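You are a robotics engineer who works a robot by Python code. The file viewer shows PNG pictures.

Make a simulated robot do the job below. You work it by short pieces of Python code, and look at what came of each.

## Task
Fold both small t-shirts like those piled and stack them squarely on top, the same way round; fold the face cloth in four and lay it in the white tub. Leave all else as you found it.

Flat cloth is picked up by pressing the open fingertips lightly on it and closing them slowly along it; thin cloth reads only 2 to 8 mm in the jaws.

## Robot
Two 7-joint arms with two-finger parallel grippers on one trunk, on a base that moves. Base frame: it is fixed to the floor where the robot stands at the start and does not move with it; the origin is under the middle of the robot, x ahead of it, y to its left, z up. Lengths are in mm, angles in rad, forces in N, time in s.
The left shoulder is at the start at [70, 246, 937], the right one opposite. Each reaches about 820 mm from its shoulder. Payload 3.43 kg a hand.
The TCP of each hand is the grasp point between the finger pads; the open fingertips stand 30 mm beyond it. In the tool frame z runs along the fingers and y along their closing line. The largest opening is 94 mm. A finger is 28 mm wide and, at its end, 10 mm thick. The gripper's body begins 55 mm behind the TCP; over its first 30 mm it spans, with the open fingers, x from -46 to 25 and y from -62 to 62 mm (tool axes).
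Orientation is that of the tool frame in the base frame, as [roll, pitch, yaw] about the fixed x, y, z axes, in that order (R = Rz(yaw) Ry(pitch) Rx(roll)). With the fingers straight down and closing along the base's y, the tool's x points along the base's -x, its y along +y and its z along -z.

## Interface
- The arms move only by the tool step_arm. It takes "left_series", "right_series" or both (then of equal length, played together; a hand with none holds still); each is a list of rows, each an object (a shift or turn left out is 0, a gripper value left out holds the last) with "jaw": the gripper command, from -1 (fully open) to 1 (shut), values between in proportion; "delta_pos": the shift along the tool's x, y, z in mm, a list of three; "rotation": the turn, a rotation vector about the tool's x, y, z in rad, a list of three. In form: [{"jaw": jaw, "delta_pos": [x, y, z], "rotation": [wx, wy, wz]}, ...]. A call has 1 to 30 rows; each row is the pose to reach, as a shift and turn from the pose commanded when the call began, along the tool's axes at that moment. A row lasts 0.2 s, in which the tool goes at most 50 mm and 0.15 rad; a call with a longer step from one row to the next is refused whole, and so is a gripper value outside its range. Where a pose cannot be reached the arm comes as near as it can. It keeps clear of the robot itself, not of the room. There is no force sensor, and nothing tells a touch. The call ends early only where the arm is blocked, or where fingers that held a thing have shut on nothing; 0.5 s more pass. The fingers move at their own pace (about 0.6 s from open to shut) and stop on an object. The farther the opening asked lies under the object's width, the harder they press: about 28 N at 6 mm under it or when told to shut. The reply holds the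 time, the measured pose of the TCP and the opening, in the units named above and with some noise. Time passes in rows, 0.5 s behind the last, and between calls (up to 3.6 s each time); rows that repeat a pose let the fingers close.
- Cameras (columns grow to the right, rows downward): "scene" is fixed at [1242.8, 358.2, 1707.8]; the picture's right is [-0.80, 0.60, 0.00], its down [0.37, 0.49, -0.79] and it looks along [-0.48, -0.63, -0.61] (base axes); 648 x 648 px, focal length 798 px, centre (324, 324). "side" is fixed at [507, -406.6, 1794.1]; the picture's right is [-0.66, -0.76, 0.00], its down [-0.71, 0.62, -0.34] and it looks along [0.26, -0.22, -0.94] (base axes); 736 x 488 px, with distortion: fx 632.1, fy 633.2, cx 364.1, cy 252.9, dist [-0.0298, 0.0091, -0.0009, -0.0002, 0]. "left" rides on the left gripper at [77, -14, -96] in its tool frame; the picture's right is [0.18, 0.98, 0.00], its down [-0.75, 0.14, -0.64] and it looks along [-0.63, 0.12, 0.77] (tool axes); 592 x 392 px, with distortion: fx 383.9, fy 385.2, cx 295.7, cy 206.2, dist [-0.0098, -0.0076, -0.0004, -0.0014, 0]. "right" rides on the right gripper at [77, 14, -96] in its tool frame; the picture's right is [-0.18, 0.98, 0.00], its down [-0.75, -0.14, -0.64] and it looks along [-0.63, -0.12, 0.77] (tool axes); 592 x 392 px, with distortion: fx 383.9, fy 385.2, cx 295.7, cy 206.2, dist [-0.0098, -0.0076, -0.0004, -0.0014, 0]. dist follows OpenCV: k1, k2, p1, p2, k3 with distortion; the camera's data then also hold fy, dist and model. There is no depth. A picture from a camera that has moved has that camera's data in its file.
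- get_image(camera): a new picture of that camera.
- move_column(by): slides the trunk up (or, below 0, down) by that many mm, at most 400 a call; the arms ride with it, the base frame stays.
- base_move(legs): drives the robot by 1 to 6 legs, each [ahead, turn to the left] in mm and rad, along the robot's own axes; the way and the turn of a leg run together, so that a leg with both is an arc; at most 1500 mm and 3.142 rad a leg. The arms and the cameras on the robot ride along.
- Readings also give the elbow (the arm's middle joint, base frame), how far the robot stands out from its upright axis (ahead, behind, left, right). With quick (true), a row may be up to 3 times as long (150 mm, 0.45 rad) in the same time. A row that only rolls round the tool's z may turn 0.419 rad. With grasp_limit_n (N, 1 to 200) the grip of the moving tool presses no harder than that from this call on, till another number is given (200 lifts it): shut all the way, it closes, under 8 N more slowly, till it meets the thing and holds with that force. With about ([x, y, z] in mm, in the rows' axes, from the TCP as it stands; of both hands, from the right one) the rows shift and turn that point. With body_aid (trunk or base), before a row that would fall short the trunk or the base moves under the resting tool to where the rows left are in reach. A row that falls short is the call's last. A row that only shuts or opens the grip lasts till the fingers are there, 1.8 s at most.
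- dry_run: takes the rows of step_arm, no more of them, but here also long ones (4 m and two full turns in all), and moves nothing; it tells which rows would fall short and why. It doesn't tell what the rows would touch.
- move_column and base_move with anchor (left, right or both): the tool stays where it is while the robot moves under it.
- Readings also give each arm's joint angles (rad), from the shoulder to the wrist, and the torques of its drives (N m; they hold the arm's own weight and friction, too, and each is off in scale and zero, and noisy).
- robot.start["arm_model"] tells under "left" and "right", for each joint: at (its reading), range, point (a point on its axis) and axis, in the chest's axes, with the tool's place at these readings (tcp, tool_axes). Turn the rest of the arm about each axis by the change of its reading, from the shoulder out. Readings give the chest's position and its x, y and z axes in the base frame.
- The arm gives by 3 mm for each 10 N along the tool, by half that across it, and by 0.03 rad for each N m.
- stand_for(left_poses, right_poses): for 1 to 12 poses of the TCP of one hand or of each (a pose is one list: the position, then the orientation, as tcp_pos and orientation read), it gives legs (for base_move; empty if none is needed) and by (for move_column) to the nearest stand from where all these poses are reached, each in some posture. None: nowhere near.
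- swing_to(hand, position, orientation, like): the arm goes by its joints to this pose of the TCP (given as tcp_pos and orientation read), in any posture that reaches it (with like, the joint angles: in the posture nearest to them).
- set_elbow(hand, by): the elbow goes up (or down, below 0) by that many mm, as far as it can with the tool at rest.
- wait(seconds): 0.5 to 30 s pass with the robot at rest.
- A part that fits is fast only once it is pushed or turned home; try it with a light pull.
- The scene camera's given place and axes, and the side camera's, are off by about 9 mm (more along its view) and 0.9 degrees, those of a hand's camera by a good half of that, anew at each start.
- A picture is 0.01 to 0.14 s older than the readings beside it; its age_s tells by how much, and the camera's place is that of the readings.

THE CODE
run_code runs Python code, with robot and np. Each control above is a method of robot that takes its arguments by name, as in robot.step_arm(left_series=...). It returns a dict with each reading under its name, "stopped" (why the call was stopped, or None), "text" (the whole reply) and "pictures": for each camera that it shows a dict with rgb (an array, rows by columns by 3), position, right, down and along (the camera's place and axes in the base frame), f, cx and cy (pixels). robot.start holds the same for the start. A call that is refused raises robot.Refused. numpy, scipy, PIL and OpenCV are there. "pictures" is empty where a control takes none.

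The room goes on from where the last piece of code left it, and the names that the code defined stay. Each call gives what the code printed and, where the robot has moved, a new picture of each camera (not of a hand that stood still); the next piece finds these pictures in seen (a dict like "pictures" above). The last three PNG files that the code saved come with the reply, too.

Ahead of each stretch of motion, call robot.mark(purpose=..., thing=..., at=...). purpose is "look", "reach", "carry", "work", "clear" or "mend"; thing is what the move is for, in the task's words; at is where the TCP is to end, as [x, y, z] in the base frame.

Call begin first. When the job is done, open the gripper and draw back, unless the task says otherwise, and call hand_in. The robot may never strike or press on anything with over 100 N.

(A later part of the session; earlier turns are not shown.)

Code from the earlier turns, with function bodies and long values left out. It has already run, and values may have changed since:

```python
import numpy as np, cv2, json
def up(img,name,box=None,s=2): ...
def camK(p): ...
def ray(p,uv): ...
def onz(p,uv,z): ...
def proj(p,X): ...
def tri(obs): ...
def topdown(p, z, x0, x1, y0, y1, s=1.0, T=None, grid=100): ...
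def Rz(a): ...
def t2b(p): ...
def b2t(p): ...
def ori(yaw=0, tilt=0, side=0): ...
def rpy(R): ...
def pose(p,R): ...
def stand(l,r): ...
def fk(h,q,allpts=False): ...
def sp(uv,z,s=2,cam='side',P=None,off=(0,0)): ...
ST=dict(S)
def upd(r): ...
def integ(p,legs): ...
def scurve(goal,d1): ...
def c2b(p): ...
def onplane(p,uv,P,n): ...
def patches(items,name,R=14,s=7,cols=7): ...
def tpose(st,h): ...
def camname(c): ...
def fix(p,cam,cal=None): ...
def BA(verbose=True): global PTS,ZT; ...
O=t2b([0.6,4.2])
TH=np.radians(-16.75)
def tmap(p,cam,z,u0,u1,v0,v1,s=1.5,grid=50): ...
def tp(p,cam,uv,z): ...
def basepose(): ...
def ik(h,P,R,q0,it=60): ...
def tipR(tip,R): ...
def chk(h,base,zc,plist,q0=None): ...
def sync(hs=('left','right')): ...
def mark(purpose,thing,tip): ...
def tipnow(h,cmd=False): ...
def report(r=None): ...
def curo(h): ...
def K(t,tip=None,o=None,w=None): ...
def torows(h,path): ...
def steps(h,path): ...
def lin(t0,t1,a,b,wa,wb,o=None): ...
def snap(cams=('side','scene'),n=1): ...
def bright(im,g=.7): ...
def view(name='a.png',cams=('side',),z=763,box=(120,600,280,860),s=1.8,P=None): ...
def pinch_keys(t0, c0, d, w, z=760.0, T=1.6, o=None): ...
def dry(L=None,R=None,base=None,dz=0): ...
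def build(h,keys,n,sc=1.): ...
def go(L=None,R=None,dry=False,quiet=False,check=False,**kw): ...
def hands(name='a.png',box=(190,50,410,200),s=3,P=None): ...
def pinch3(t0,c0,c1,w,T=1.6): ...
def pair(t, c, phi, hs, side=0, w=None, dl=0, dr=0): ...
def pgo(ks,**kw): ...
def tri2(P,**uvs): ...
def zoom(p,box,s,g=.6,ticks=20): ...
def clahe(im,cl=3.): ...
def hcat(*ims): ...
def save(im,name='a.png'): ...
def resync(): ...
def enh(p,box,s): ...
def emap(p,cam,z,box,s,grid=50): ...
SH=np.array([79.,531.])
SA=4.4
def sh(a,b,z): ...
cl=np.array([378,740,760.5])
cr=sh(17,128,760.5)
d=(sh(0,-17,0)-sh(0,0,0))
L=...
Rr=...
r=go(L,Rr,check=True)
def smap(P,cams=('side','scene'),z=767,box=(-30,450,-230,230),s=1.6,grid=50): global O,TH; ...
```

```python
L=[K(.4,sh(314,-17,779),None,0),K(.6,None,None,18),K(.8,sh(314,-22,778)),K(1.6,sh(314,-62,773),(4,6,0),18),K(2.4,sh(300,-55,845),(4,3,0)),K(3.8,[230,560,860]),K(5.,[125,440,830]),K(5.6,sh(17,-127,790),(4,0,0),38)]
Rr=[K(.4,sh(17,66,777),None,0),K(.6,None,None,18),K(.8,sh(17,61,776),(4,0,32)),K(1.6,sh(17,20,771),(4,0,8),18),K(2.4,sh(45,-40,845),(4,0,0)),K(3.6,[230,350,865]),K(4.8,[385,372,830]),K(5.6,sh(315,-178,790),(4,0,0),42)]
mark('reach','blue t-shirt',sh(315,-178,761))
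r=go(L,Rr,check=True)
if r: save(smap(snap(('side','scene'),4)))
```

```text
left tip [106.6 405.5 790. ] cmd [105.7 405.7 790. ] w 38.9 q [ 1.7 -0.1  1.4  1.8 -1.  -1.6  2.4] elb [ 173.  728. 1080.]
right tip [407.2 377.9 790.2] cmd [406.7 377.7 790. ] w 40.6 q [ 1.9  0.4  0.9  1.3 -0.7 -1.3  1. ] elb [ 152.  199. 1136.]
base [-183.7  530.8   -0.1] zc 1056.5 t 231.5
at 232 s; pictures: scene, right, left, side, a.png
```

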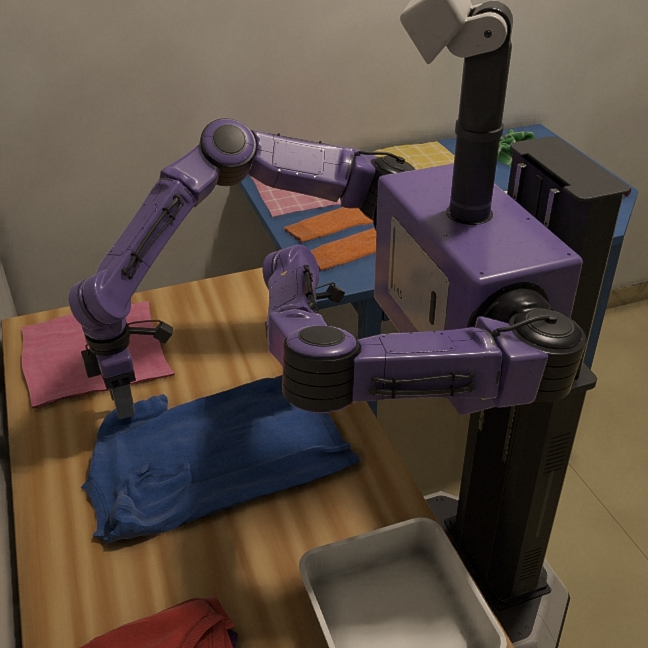

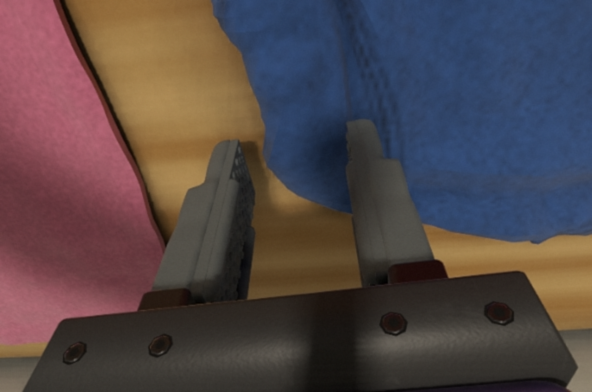

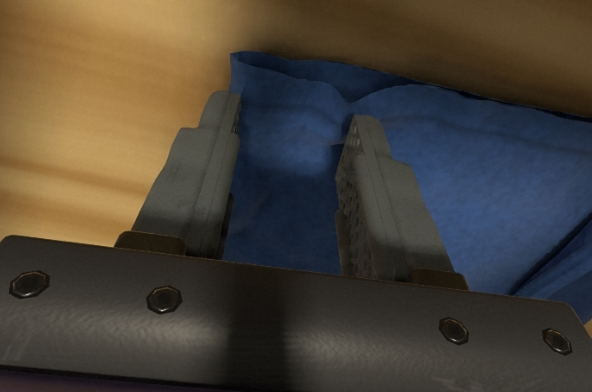

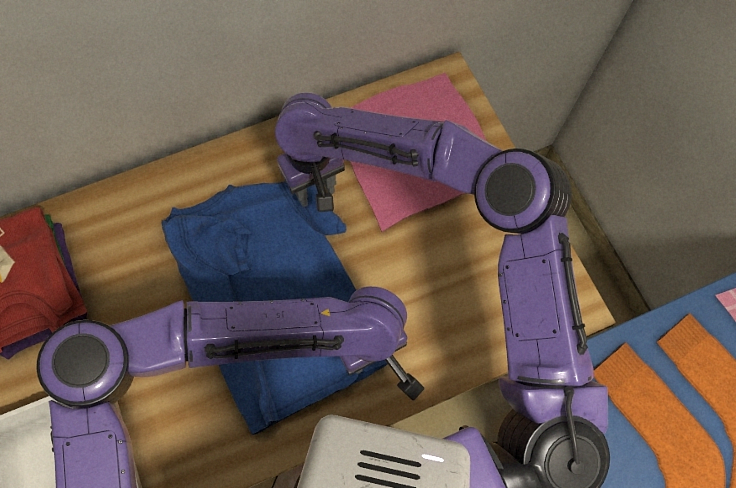

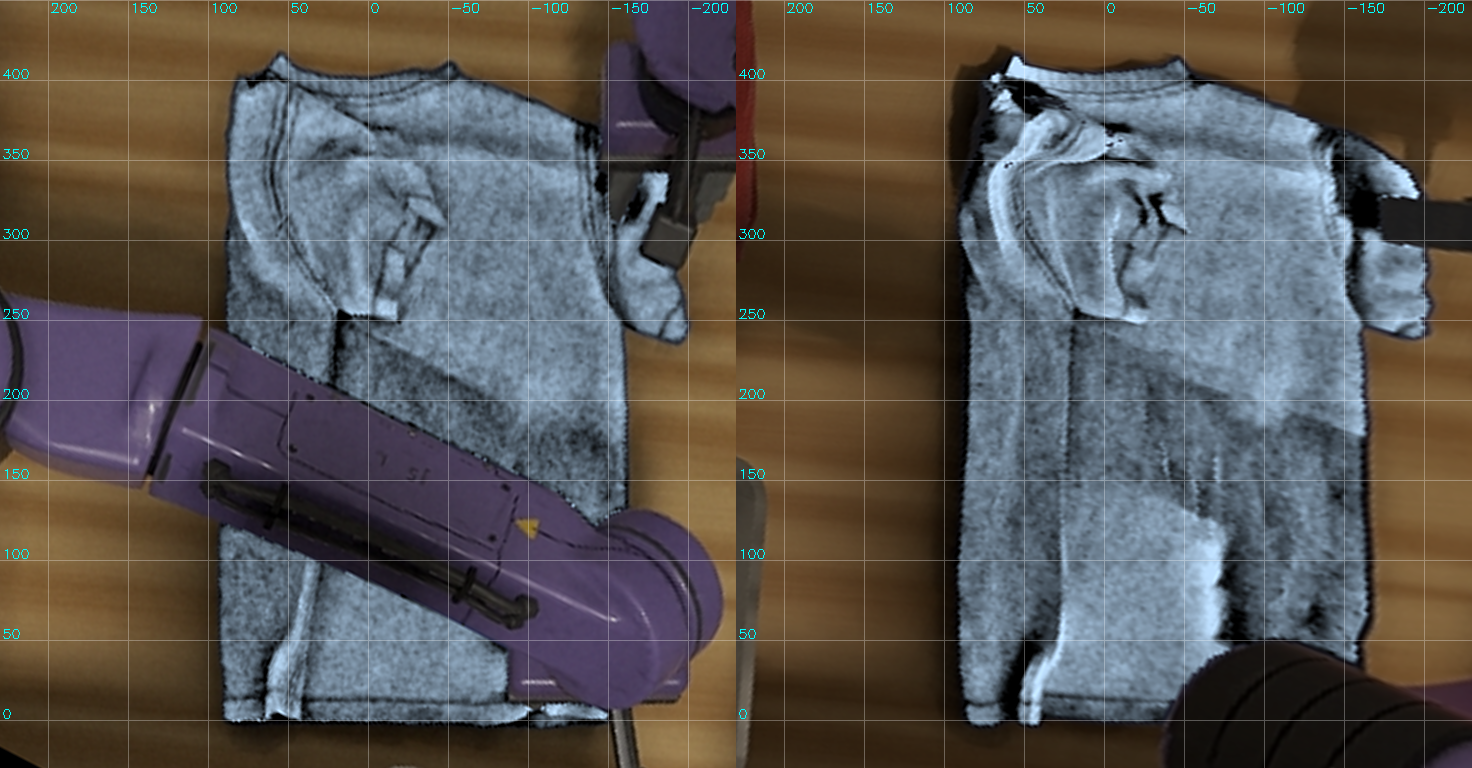

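```python
cr=sh(312,-177,760.5);cl=sh(17,-128,760.5);d=sh(0,17.5,0)-sh(0,0,0)
L=[K(.8,cl,(4,0,0),38)]+pinch3(.8,cl,cl+d,38)
Rr=[K(.8,cr,(4,0,0),40)]+pinch3(.8,cr,cr+d,40)
r=go(L,Rr,check=True)
if r and min(ST['left_gripper_width'],ST['right_gripper_width'])>2:
    Rr=[K(.6,sh(312,-155,795)),K(1.2,sh(312,-125,830)),K(1.7,sh(312,-86,846),(4,3,-6)),K(2.3,sh(312,-40,822)),K(3.,sh(312,-9,788),(4,6,-15))]
    L=[K(.6,sh(17,-108,778)),K(1.2,sh(17,-98,797)),K(1.7,sh(17,-85,805),(4,0,-20)),K(2.3,sh(17,-71,797)),K(3.,sh(17,-62,778),(4,0,-38))]
    mark('work','blue t-shirt',sh(312,-9,788))
    r=go(L,Rr,check=True)
    if r: save(smap(snap(('side','scene'),4)))
```

```text
left tip [104.5 421.4 762.8] cmd [104.4 422.1 760.5] w 3.6 q [ 1.6 -0.   1.3  1.8 -1.1 -1.6  2.4] elb [ 175.  739. 1068.]
right tip [402.5 396.  763.9] cmd [402.3 395.9 760.5] w 4.0 q [ 1.9  0.3  0.9  1.3 -0.7 -1.3  1. ] elb [ 159.  211. 1124.]
base [-184.8  530.8   -0.1] zc 1058.9 t 234.8
left tip [101.3 470.9 778.2] cmd [100.7 470.5 778. ] w 3.5 q [ 1.3  0.7  1.4  2.4 -1.9 -1.   2.2] elb [119. 937. 990.]
right tip [390.6 546.5 788.3] cmd [390.8 546.  788. ] w 4.0 q [ 1.9 -0.2  0.8  1.  -0.6 -1.5  1.4] elb [ 157.  368. 1124.]
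base [-183.6  530.9   -0.1] zc 1058.6 t 238.3
at 238 s; pictures: scene, right, left, side, a.png
```

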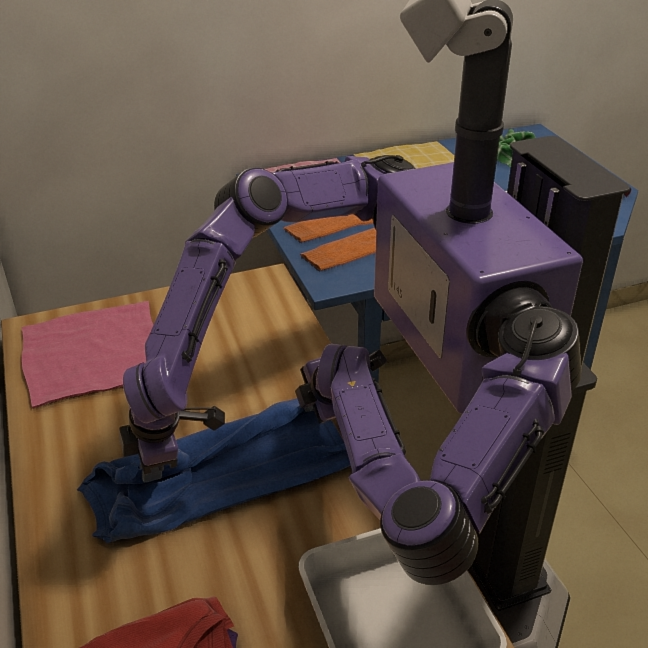

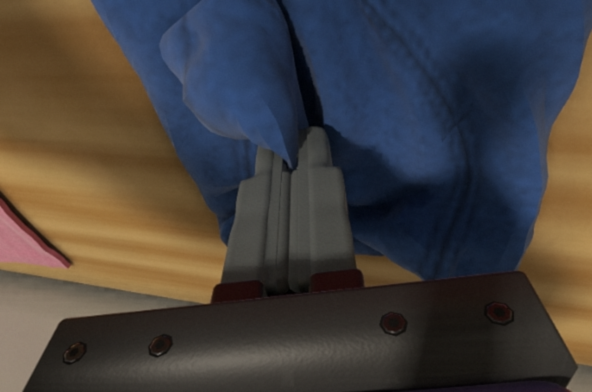

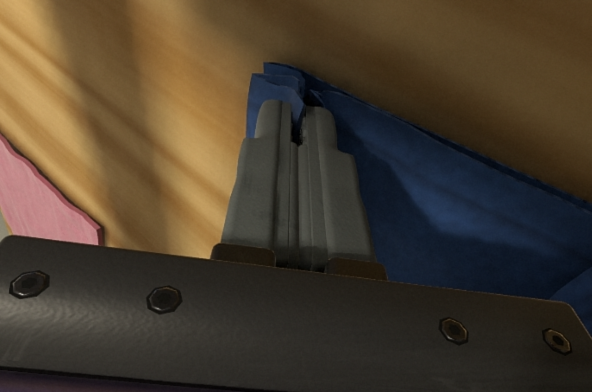

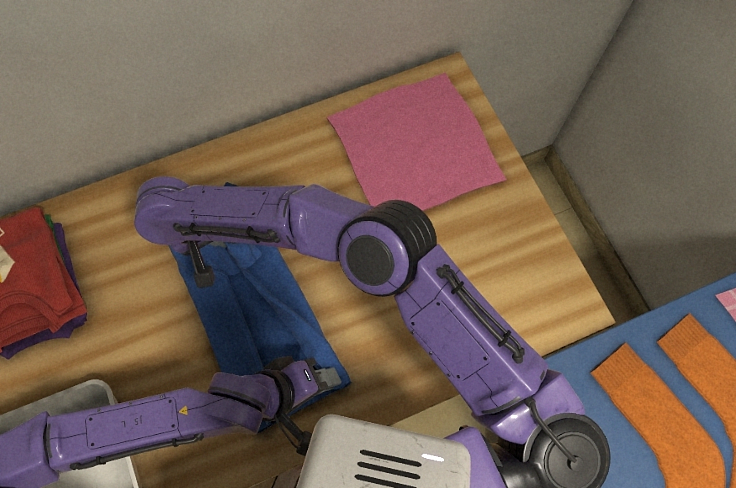

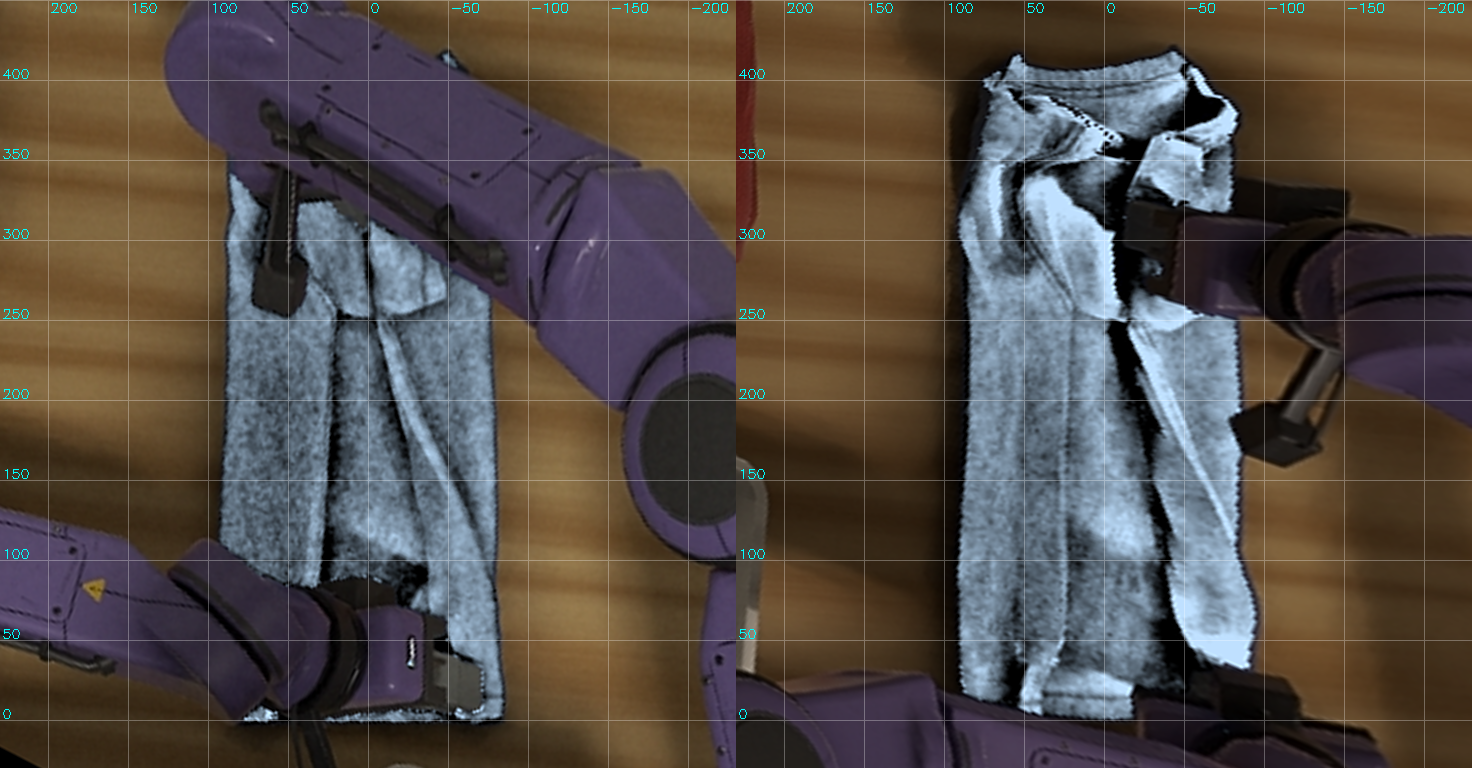

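```python
Rr=[K(.2,None,None,20),K(.5,sh(310,-4,787)),K(1.4,sh(305,48,783),(4,6,0),20),K(2.1,sh(295,45,850),(10,4,0)),K(3.6,[260,470,875]),K(5.,[125,462,830],(90,0,0)),K(5.6,sh(25,-68,795),(94,0,0),40)]
L=[K(.2,None,None,20),K(.5,sh(17,-57,777),(4,0,-32)),K(1.4,sh(17,-14,772),(4,0,-8),20),K(2.1,sh(22,10,835),(-5,0,0)),K(3.6,sh(30,85,850)),K(5.,sh(27,78,820),(-84,0,0)),K(5.6,sh(25,73,795),(-86,0,0),40)]
mark('reach','blue t-shirt',sh(25,73,762))
r=go(L,Rr,check=True)
if r: save(smap(snap(('side','scene'),4)))
```

```text
left tip [ 99.1 606.  796.1] cmd [ 98.3 605.7 795. ] w 38.5 q [ 1.4  0.7  1.5  2.4 -1.1 -1.9  0.9] elb [ 125.  940. 1020.]
right tip [109.2 465.4 795.5] cmd [109.1 465.1 795. ] w 39.0 q [ 2.   0.5  1.1  2.4 -1.1 -1.4  0.5] elb [ 131.  159. 1151.]
base [-183.8  531.    -0.1] zc 1058.4 t 244.5
at 244 s; pictures: scene, right, left, side, a.png
```

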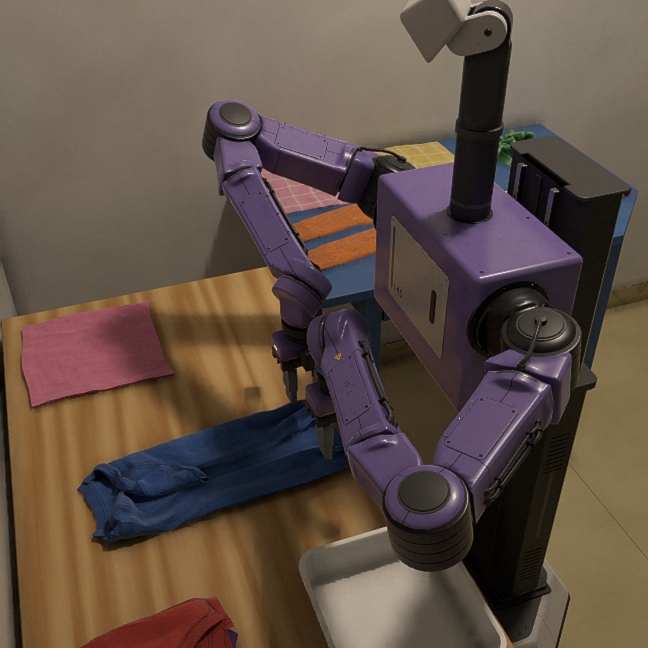

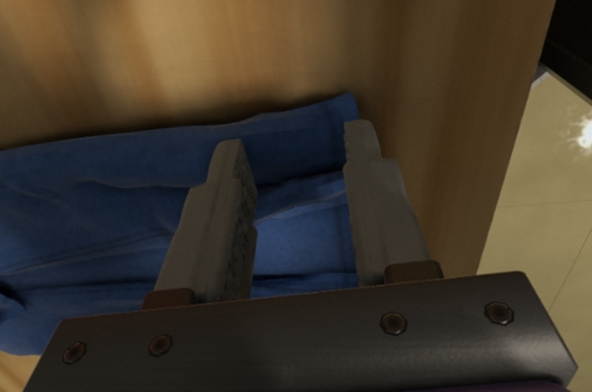

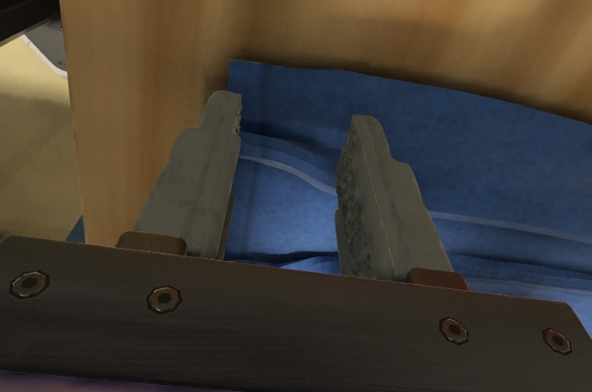

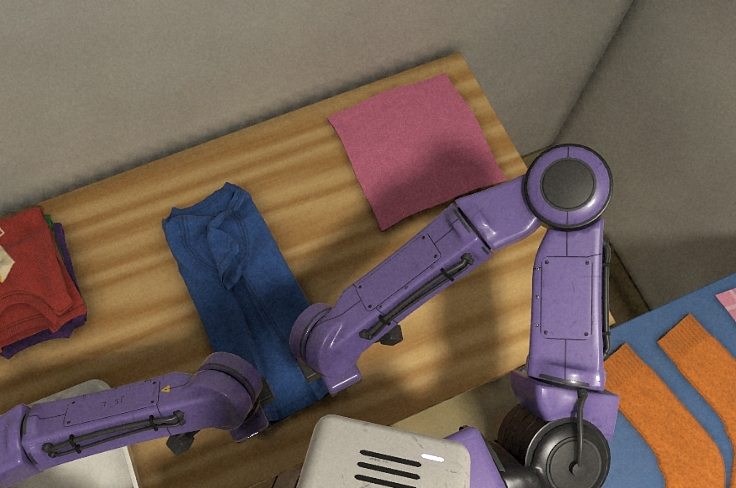

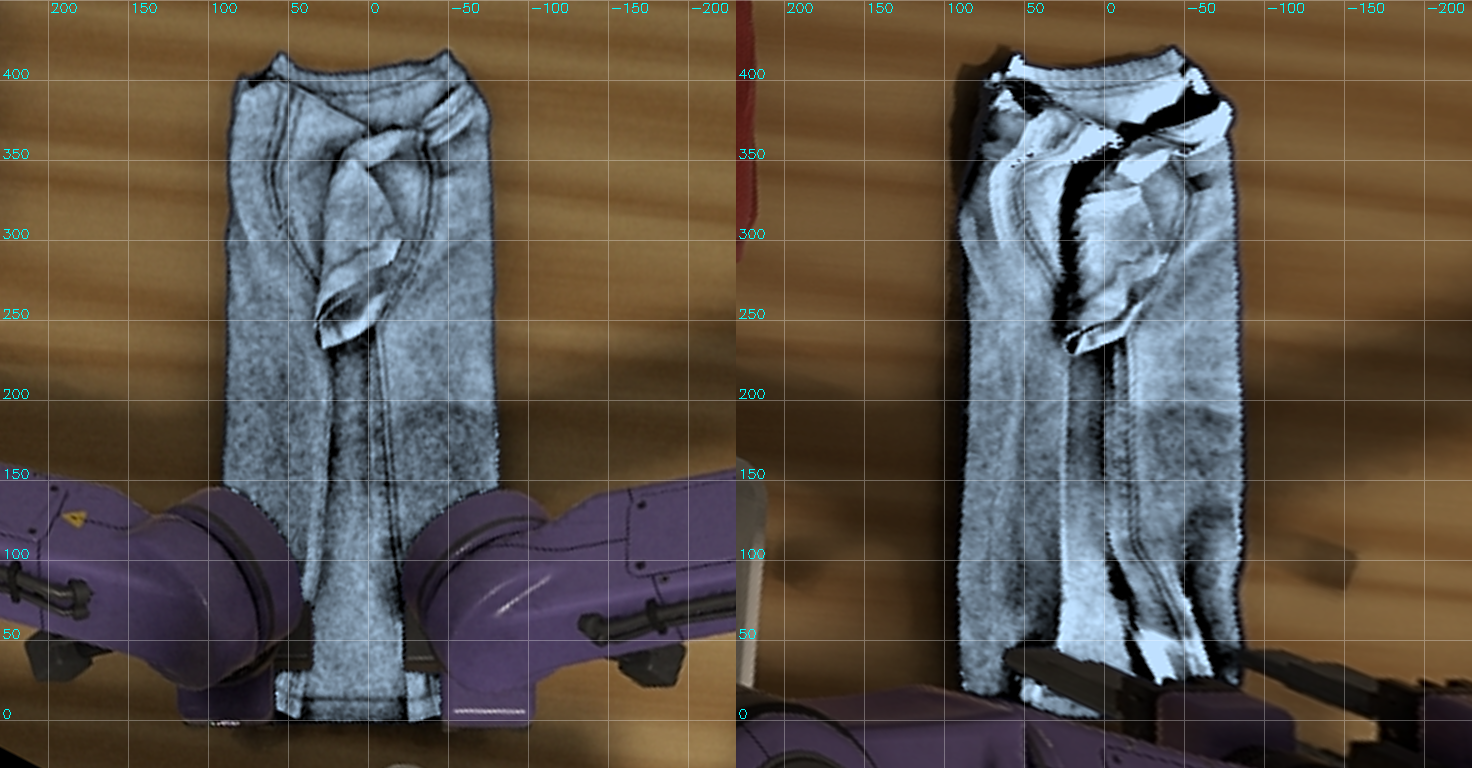

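```python
P21=snap(('side','scene'),6)
Rr=[K(1.,[190,480,850]),K(2.6,sh(285,-10,835),(10,0,0),34)]
mark('mend','blue t-shirt',sh(292,-8,783))
r=go(None,Rr,check=True)
if r:
    P21['right']=snap(('right',),5)['right']
    save(hcat(enh(P21['right'],(190,0,420,200),3),enh(P21['side'],(190,200,270,300),5),enh(P21['scene'],(105,440,215,515),4)))
```

```text
rows 13 -> 14
left tip [ 98.8 605.9 796.3] cmd [ 98.3 605.7 795. ] w 38.5 q [ 1.4  0.7  1.5  2.4 -1.1 -1.9  0.9] elb [ 125.  940. 1020.]
right tip [363.4 543.2 835.6] cmd [363.9 542.9 835. ] w 36.0 q [ 2.   0.   1.   1.2 -0.6 -1.4  1.2] elb [ 160.  295. 1155.]
base [-183.9  531.1   -0.1] zc 1059.4 t 247.8
at 248 s; pictures: scene, right, side, a.png
```

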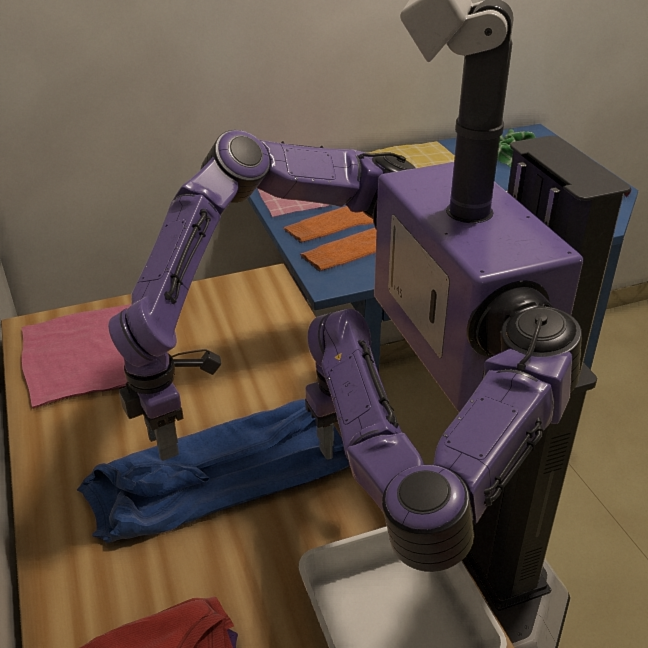

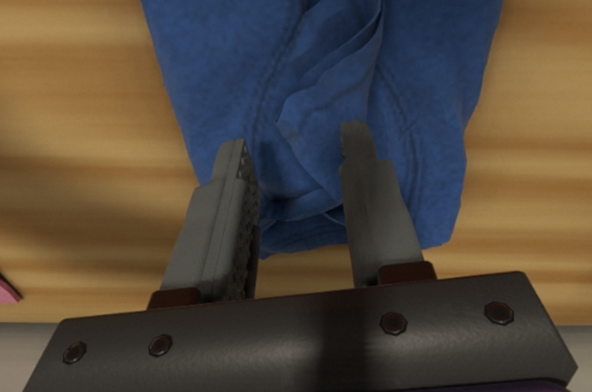

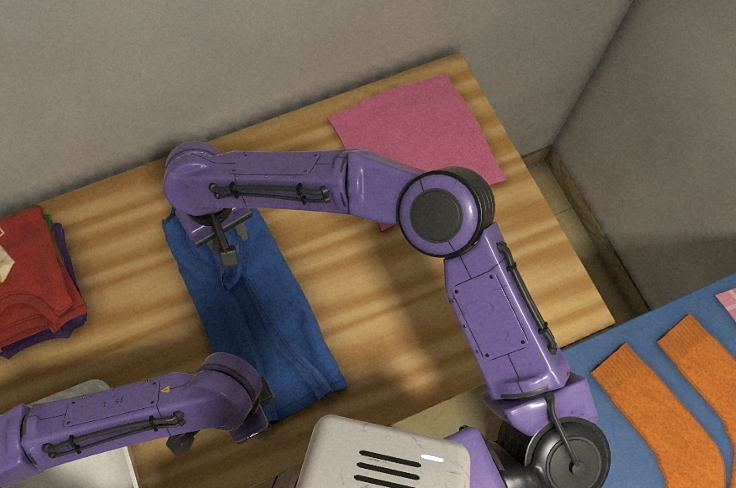

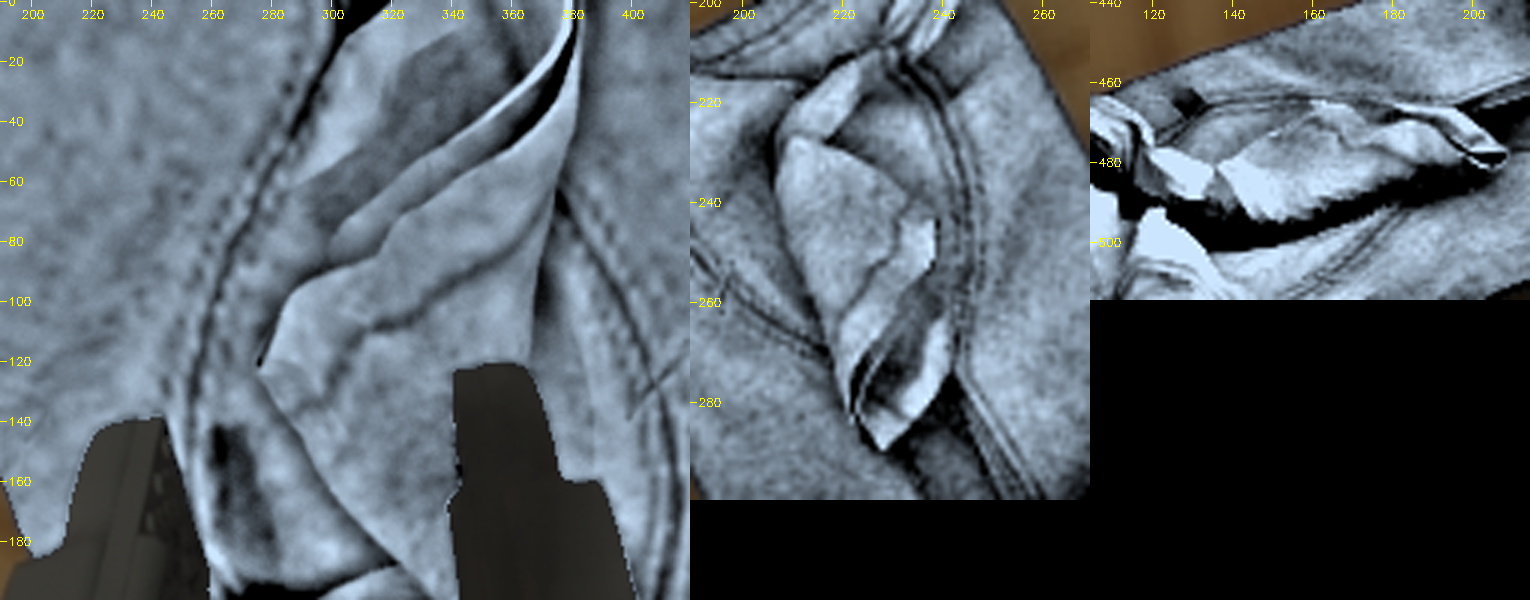

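```python
def ab(X):
    t=np.radians(SA);d=X[:2]-SH;return np.array([d[0]*np.cos(t)+d[1]*np.sin(t),-d[0]*np.sin(t)+d[1]*np.cos(t),X[2]])
for kw in(dict(right=(276,122),side=(238,244),scene=(160,465)),dict(right=(287,97),side=(238,252),scene=(167,465)),dict(right=(255,130),side=(246,243),scene=(153,463)),dict(right=(381,8),side=(222,282),scene=(203,480)),dict(right=(335,197),side=(210,227),scene=(137,481))):
    X,e=tri2(P21,**kw);print(ab(X),e)
```

```text
[292.9 -21.1 785. ] [0.9, 1.4, 0.8]
[281.1 -15.2 784.2] [1.0, 2.1, 3.1]
[297.9 -34.7 777.3] [2.6, 6.8, 4.4]
[242.8  31.5 780.8] [1.0, 1.3, 2.2]
[335.9   8.4 798. ] [1.3, 1.4, 0.2]
at 248 s; pictures: none, as the robot has not moved
```

```python
c=sh(296,-11,778.);c1=sh(296,-18,778.)
Rr=[K(1.,c,(10,0,0),32)]+pinch3(1.,c,c1,32,1.2)+[K(3.2,sh(298,5,822))]
r=go(None,Rr,check=True)
```

```text
left tip [ 98.8 605.9 796.2] cmd [ 98.3 605.7 795. ] w 38.5 q [ 1.4  0.7  1.5  2.4 -1.1 -1.9  0.9] elb [ 125.  940. 1020.]
right tip [375.3 559.1 822.3] cmd [375.7 558.8 822. ] w 3.3 q [ 1.9 -0.   1.   1.1 -0.5 -1.5  1.2] elb [ 164.  317. 1138.]
base [-183.8  531.1   -0.1] zc 1058.6 t 256.3
at 257 s; pictures: scene, right, side
```

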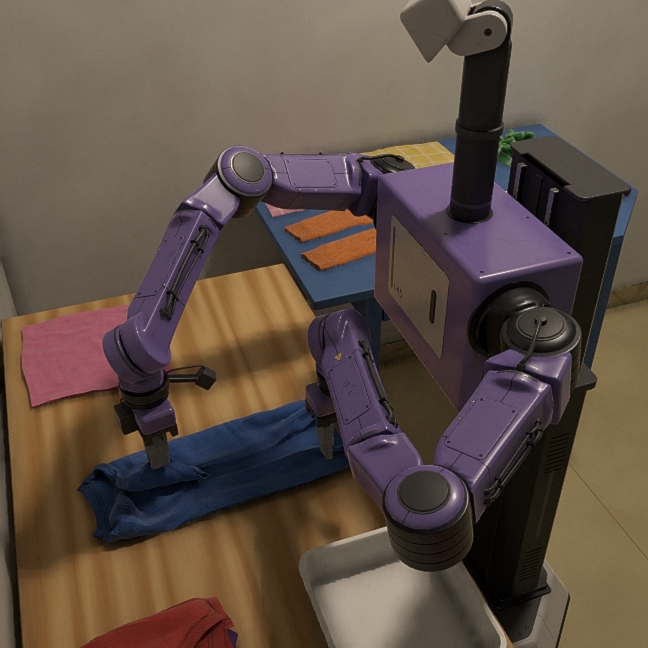

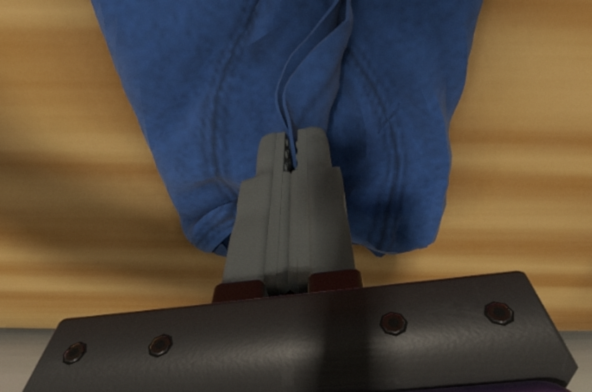

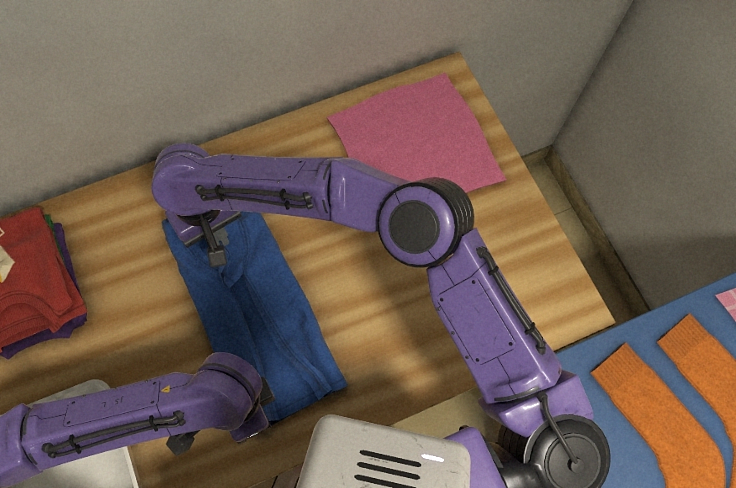

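```python
Rr=[K(.6,sh(302,32,815)),K(1.2,sh(306,54,791),(10,3,-10),0),K(1.4,None,None,18),K(2.,sh(307,76,787),(10,3,0),18),K(2.6,sh(300,70,840),(14,3,0)),K(4.,[255,475,865]),K(5.4,[122,464,825],(90,0,0)),K(6.,sh(25,-68,795),(94,0,0),40)]
mark('mend','blue t-shirt',sh(306,54,791))
r=go(None,Rr,check=True)
if r:
    sync();P22=snap(('side','scene','left','right'),4);save(smap(P22))
```

```text
left tip [ 98.8 605.8 795.8] cmd [ 98.3 605.7 795. ] w 38.5 q [ 1.4  0.7  1.5  2.4 -1.1 -1.9  0.9] elb [ 125.  940. 1020.]
right tip [109.1 465.2 795. ] cmd [109.1 465.1 795. ] w 40.4 q [ 2.   0.5  1.1  2.4 -1.1 -1.4  0.5] elb [ 132.  159. 1151.]
base [-183.9  531.    -0.1] zc 1059.6 t 263.0
at 263 s; pictures: scene, right, side, a.png
```

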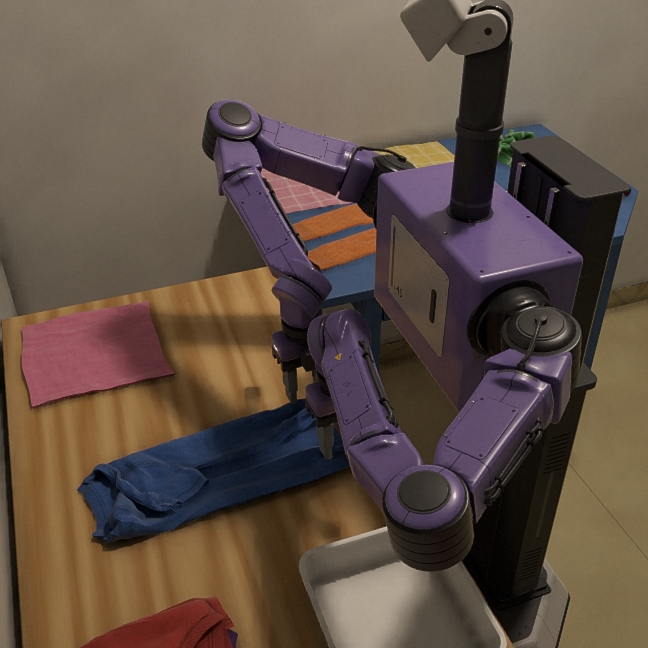

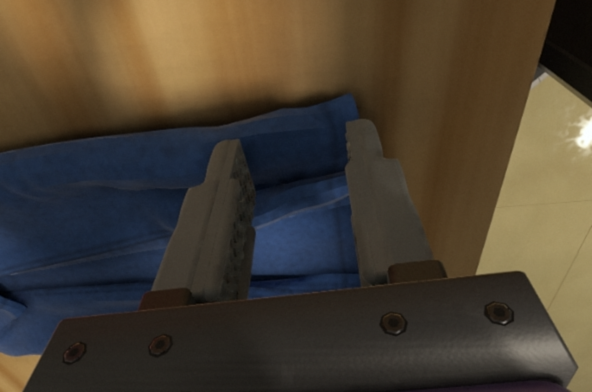

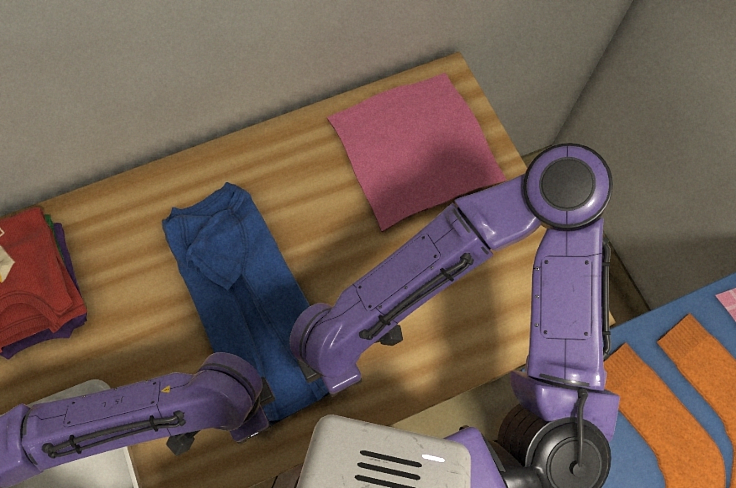

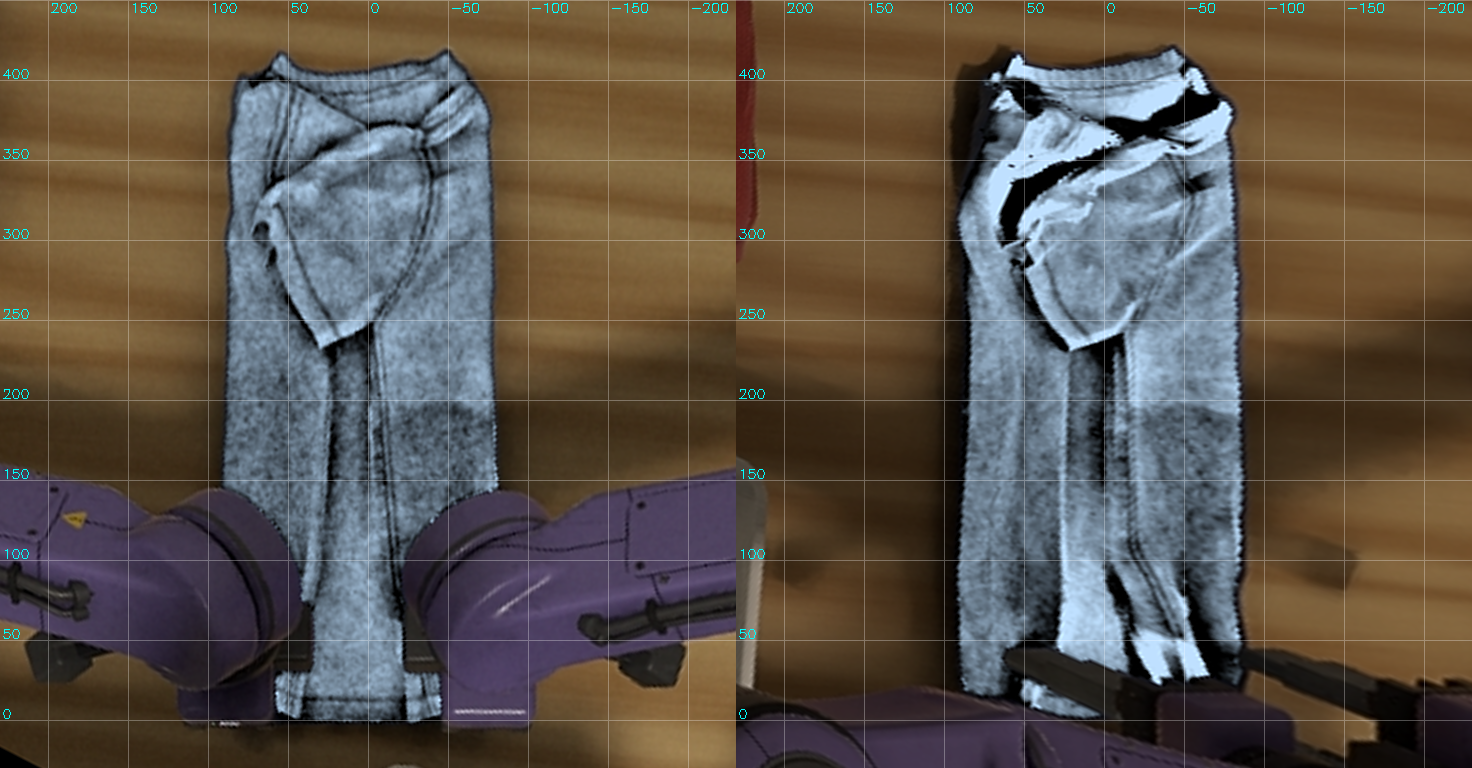

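```python
a=ab(tp(P22['left'],'left',(231,60),766));b=ab(tp(P22['right'],'right',(351,93),766));print(a,b)
bl=a[1]-15;br=b[1]+16
cl=sh(a[0]+24,bl,761);cr=sh(b[0]+24,br,761);d=sh(17.5,0,0)-sh(0,0,0)
L=[K(.8,cl,(-85.6,0,0),38)]+pinch3(.8,cl,cl+d,38)
Rr=[K(.8,cr,(94.4,0,0),38)]+pinch3(.8,cr,cr+d,38)
mark('reach','blue t-shirt',cl)
r=go(L,Rr,check=True)
if r and min(ST['left_gripper_width'],ST['right_gripper_width'])>3:
    way=[(.6,56,792),(1.3,112,855),(2.1,197,910),(2.9,285,865),(3.8,350,802)]
    L=[K(t,sh(x,bl-2*t/3.8,z)) for t,x,z in way];Rr=[K(t,sh(x,br+3*t/3.8,z)) for t,x,z in way]
    mark('work','blue t-shirt',sh(350,bl,802))
    r=go(L,Rr,check=True)
    if r: save(smap(snap(('side','scene'),4),z=775,box=(150,460,-150,160),s=2))
```

```text
[ -2.1  87.4 766. ] [ -1. -79. 766.]
left tip [110.7 605.4 765.1] cmd [112.7 606.2 761. ] w 3.9 q [ 1.3  0.7  1.5  2.4 -1.3 -1.9  0.8] elb [119. 942. 998.]
right tip [122.4 472.  765.4] cmd [124.2 471.3 761. ] w 4.5 q [ 1.9  0.5  1.1  2.3 -1.2 -1.3  0.4] elb [ 142.  169. 1131.]
base [-185.8  531.    -0.1] zc 1058.5 t 266.1
left tip [421.6 626.9 803.1] cmd [422.6 628.1 802. ] w 3.6 q [ 1.4  0.3  1.8  1.1 -1.1 -2.  -0.1] elb [ 166.  845. 1010.]
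right tip [431.9 498.  802.6] cmd [432.6 498.  802. ] w 4.4 q [ 1.7  0.1  1.2  0.9 -0.8 -1.6 -0.4] elb [ 175.  289. 1080.]
base [-183.9  531.    -0.1] zc 1058.4 t 270.5
at 271 s; pictures: scene, right, left, side, a.png
```

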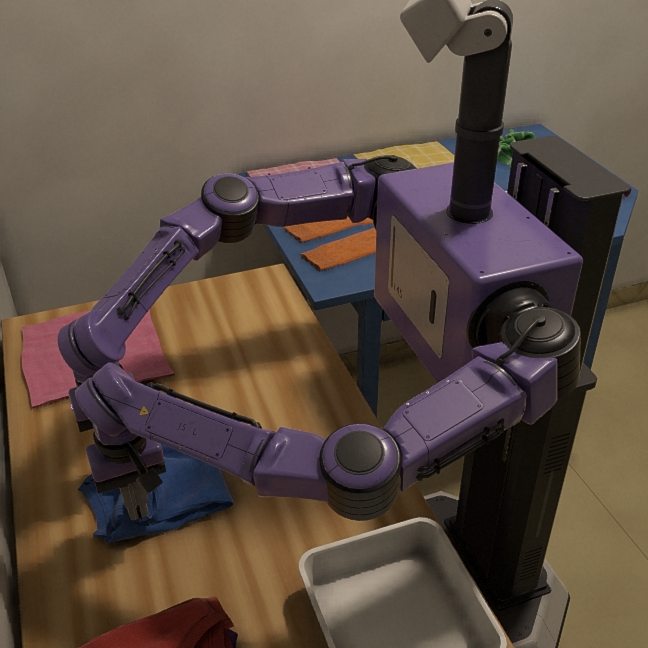

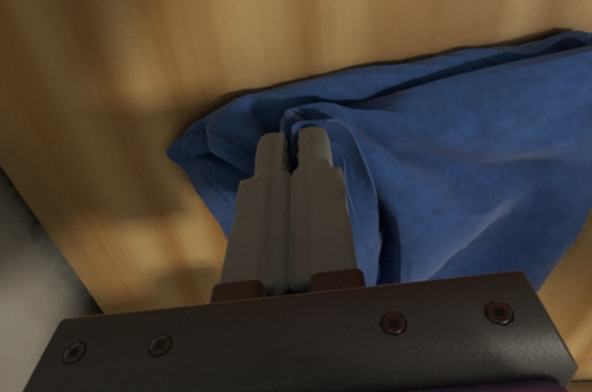

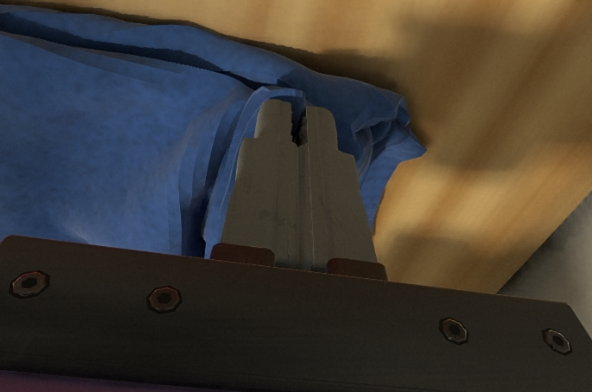

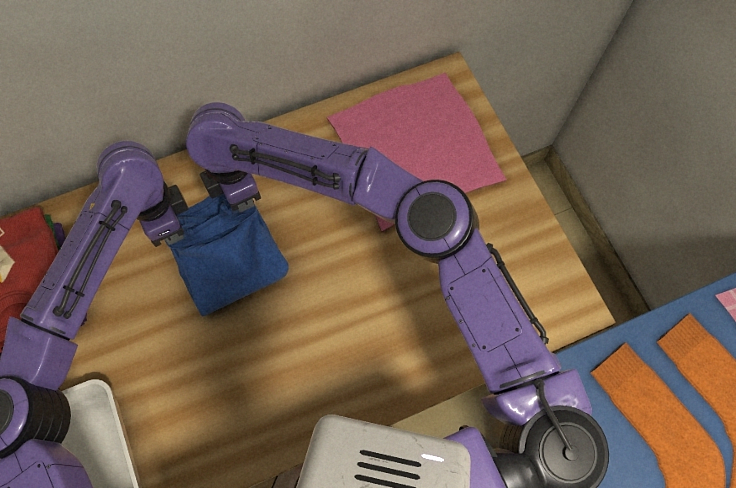

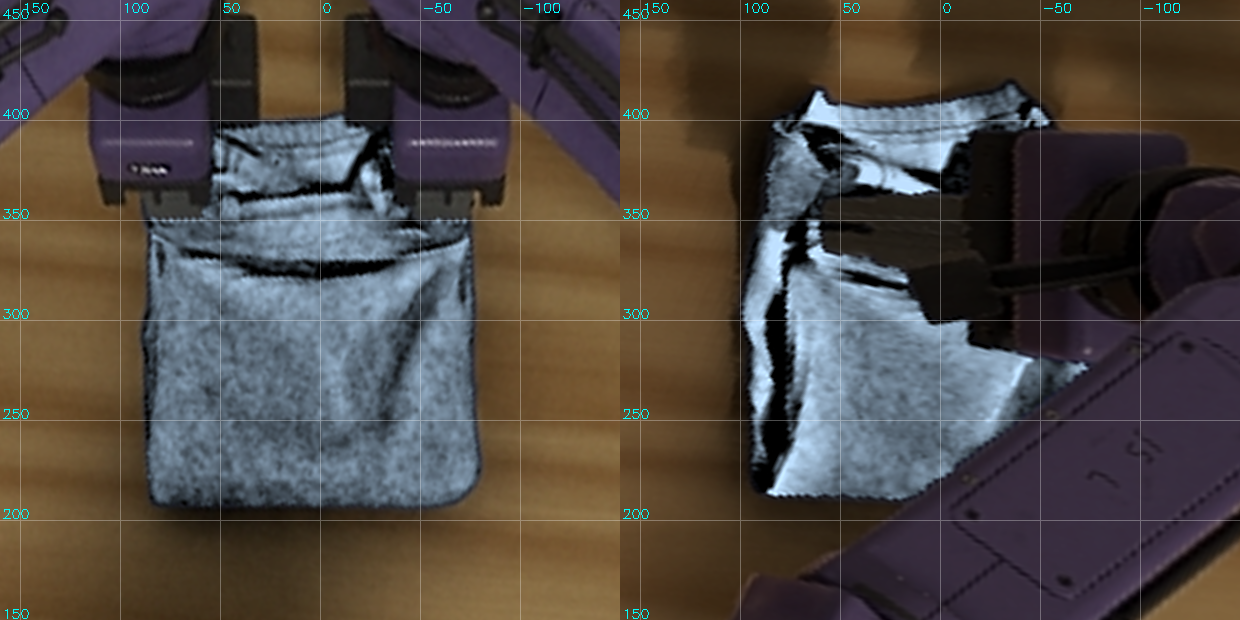

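```python
def both(t,a,z,bl,br,side,w=None): return K(t,sh(a,bl,z),(-85.6,0,side),w),K(t,sh(a,br,z),(94.4,0,-side),w)
ks=[(K(.2,None,None,20),K(.2,None,None,20)),both(.5,354,799,70,-60,1),both(1.5,402,792,70,-60,10,20),both(2.1,395,845,70,-60,10,32),both(3.3,260,840,69,-60,9),both(4.,224,800,68,-60,9,44)]
mark('reach','blue t-shirt',sh(224,68,765))
r=pgo(ks,check=True)
if r:
    sync();P23=snap(('side','scene','left','right'),4);save(smap(P23,cams=('side','left','right'),z=772,box=(150,460,-130,140),s=1.8))
```

```text
left tip [297.3 615.3 800.4] cmd [297.1 616.  800. ] w 44.1 q [ 1.4  0.6  1.7  1.9 -1.3 -1.9  0.4] elb [ 134.  923. 1010.]
right tip [306.8 488.1 800.4] cmd [306.9 488.4 800. ] w 44.3 q [ 1.9  0.4  1.1  1.8 -1.1 -1.3  0.1] elb [ 152.  195. 1136.]
base [-183.7  530.9   -0.1] zc 1059.0 t 275.3
at 275 s; pictures: scene, right, left, side, a.png
```

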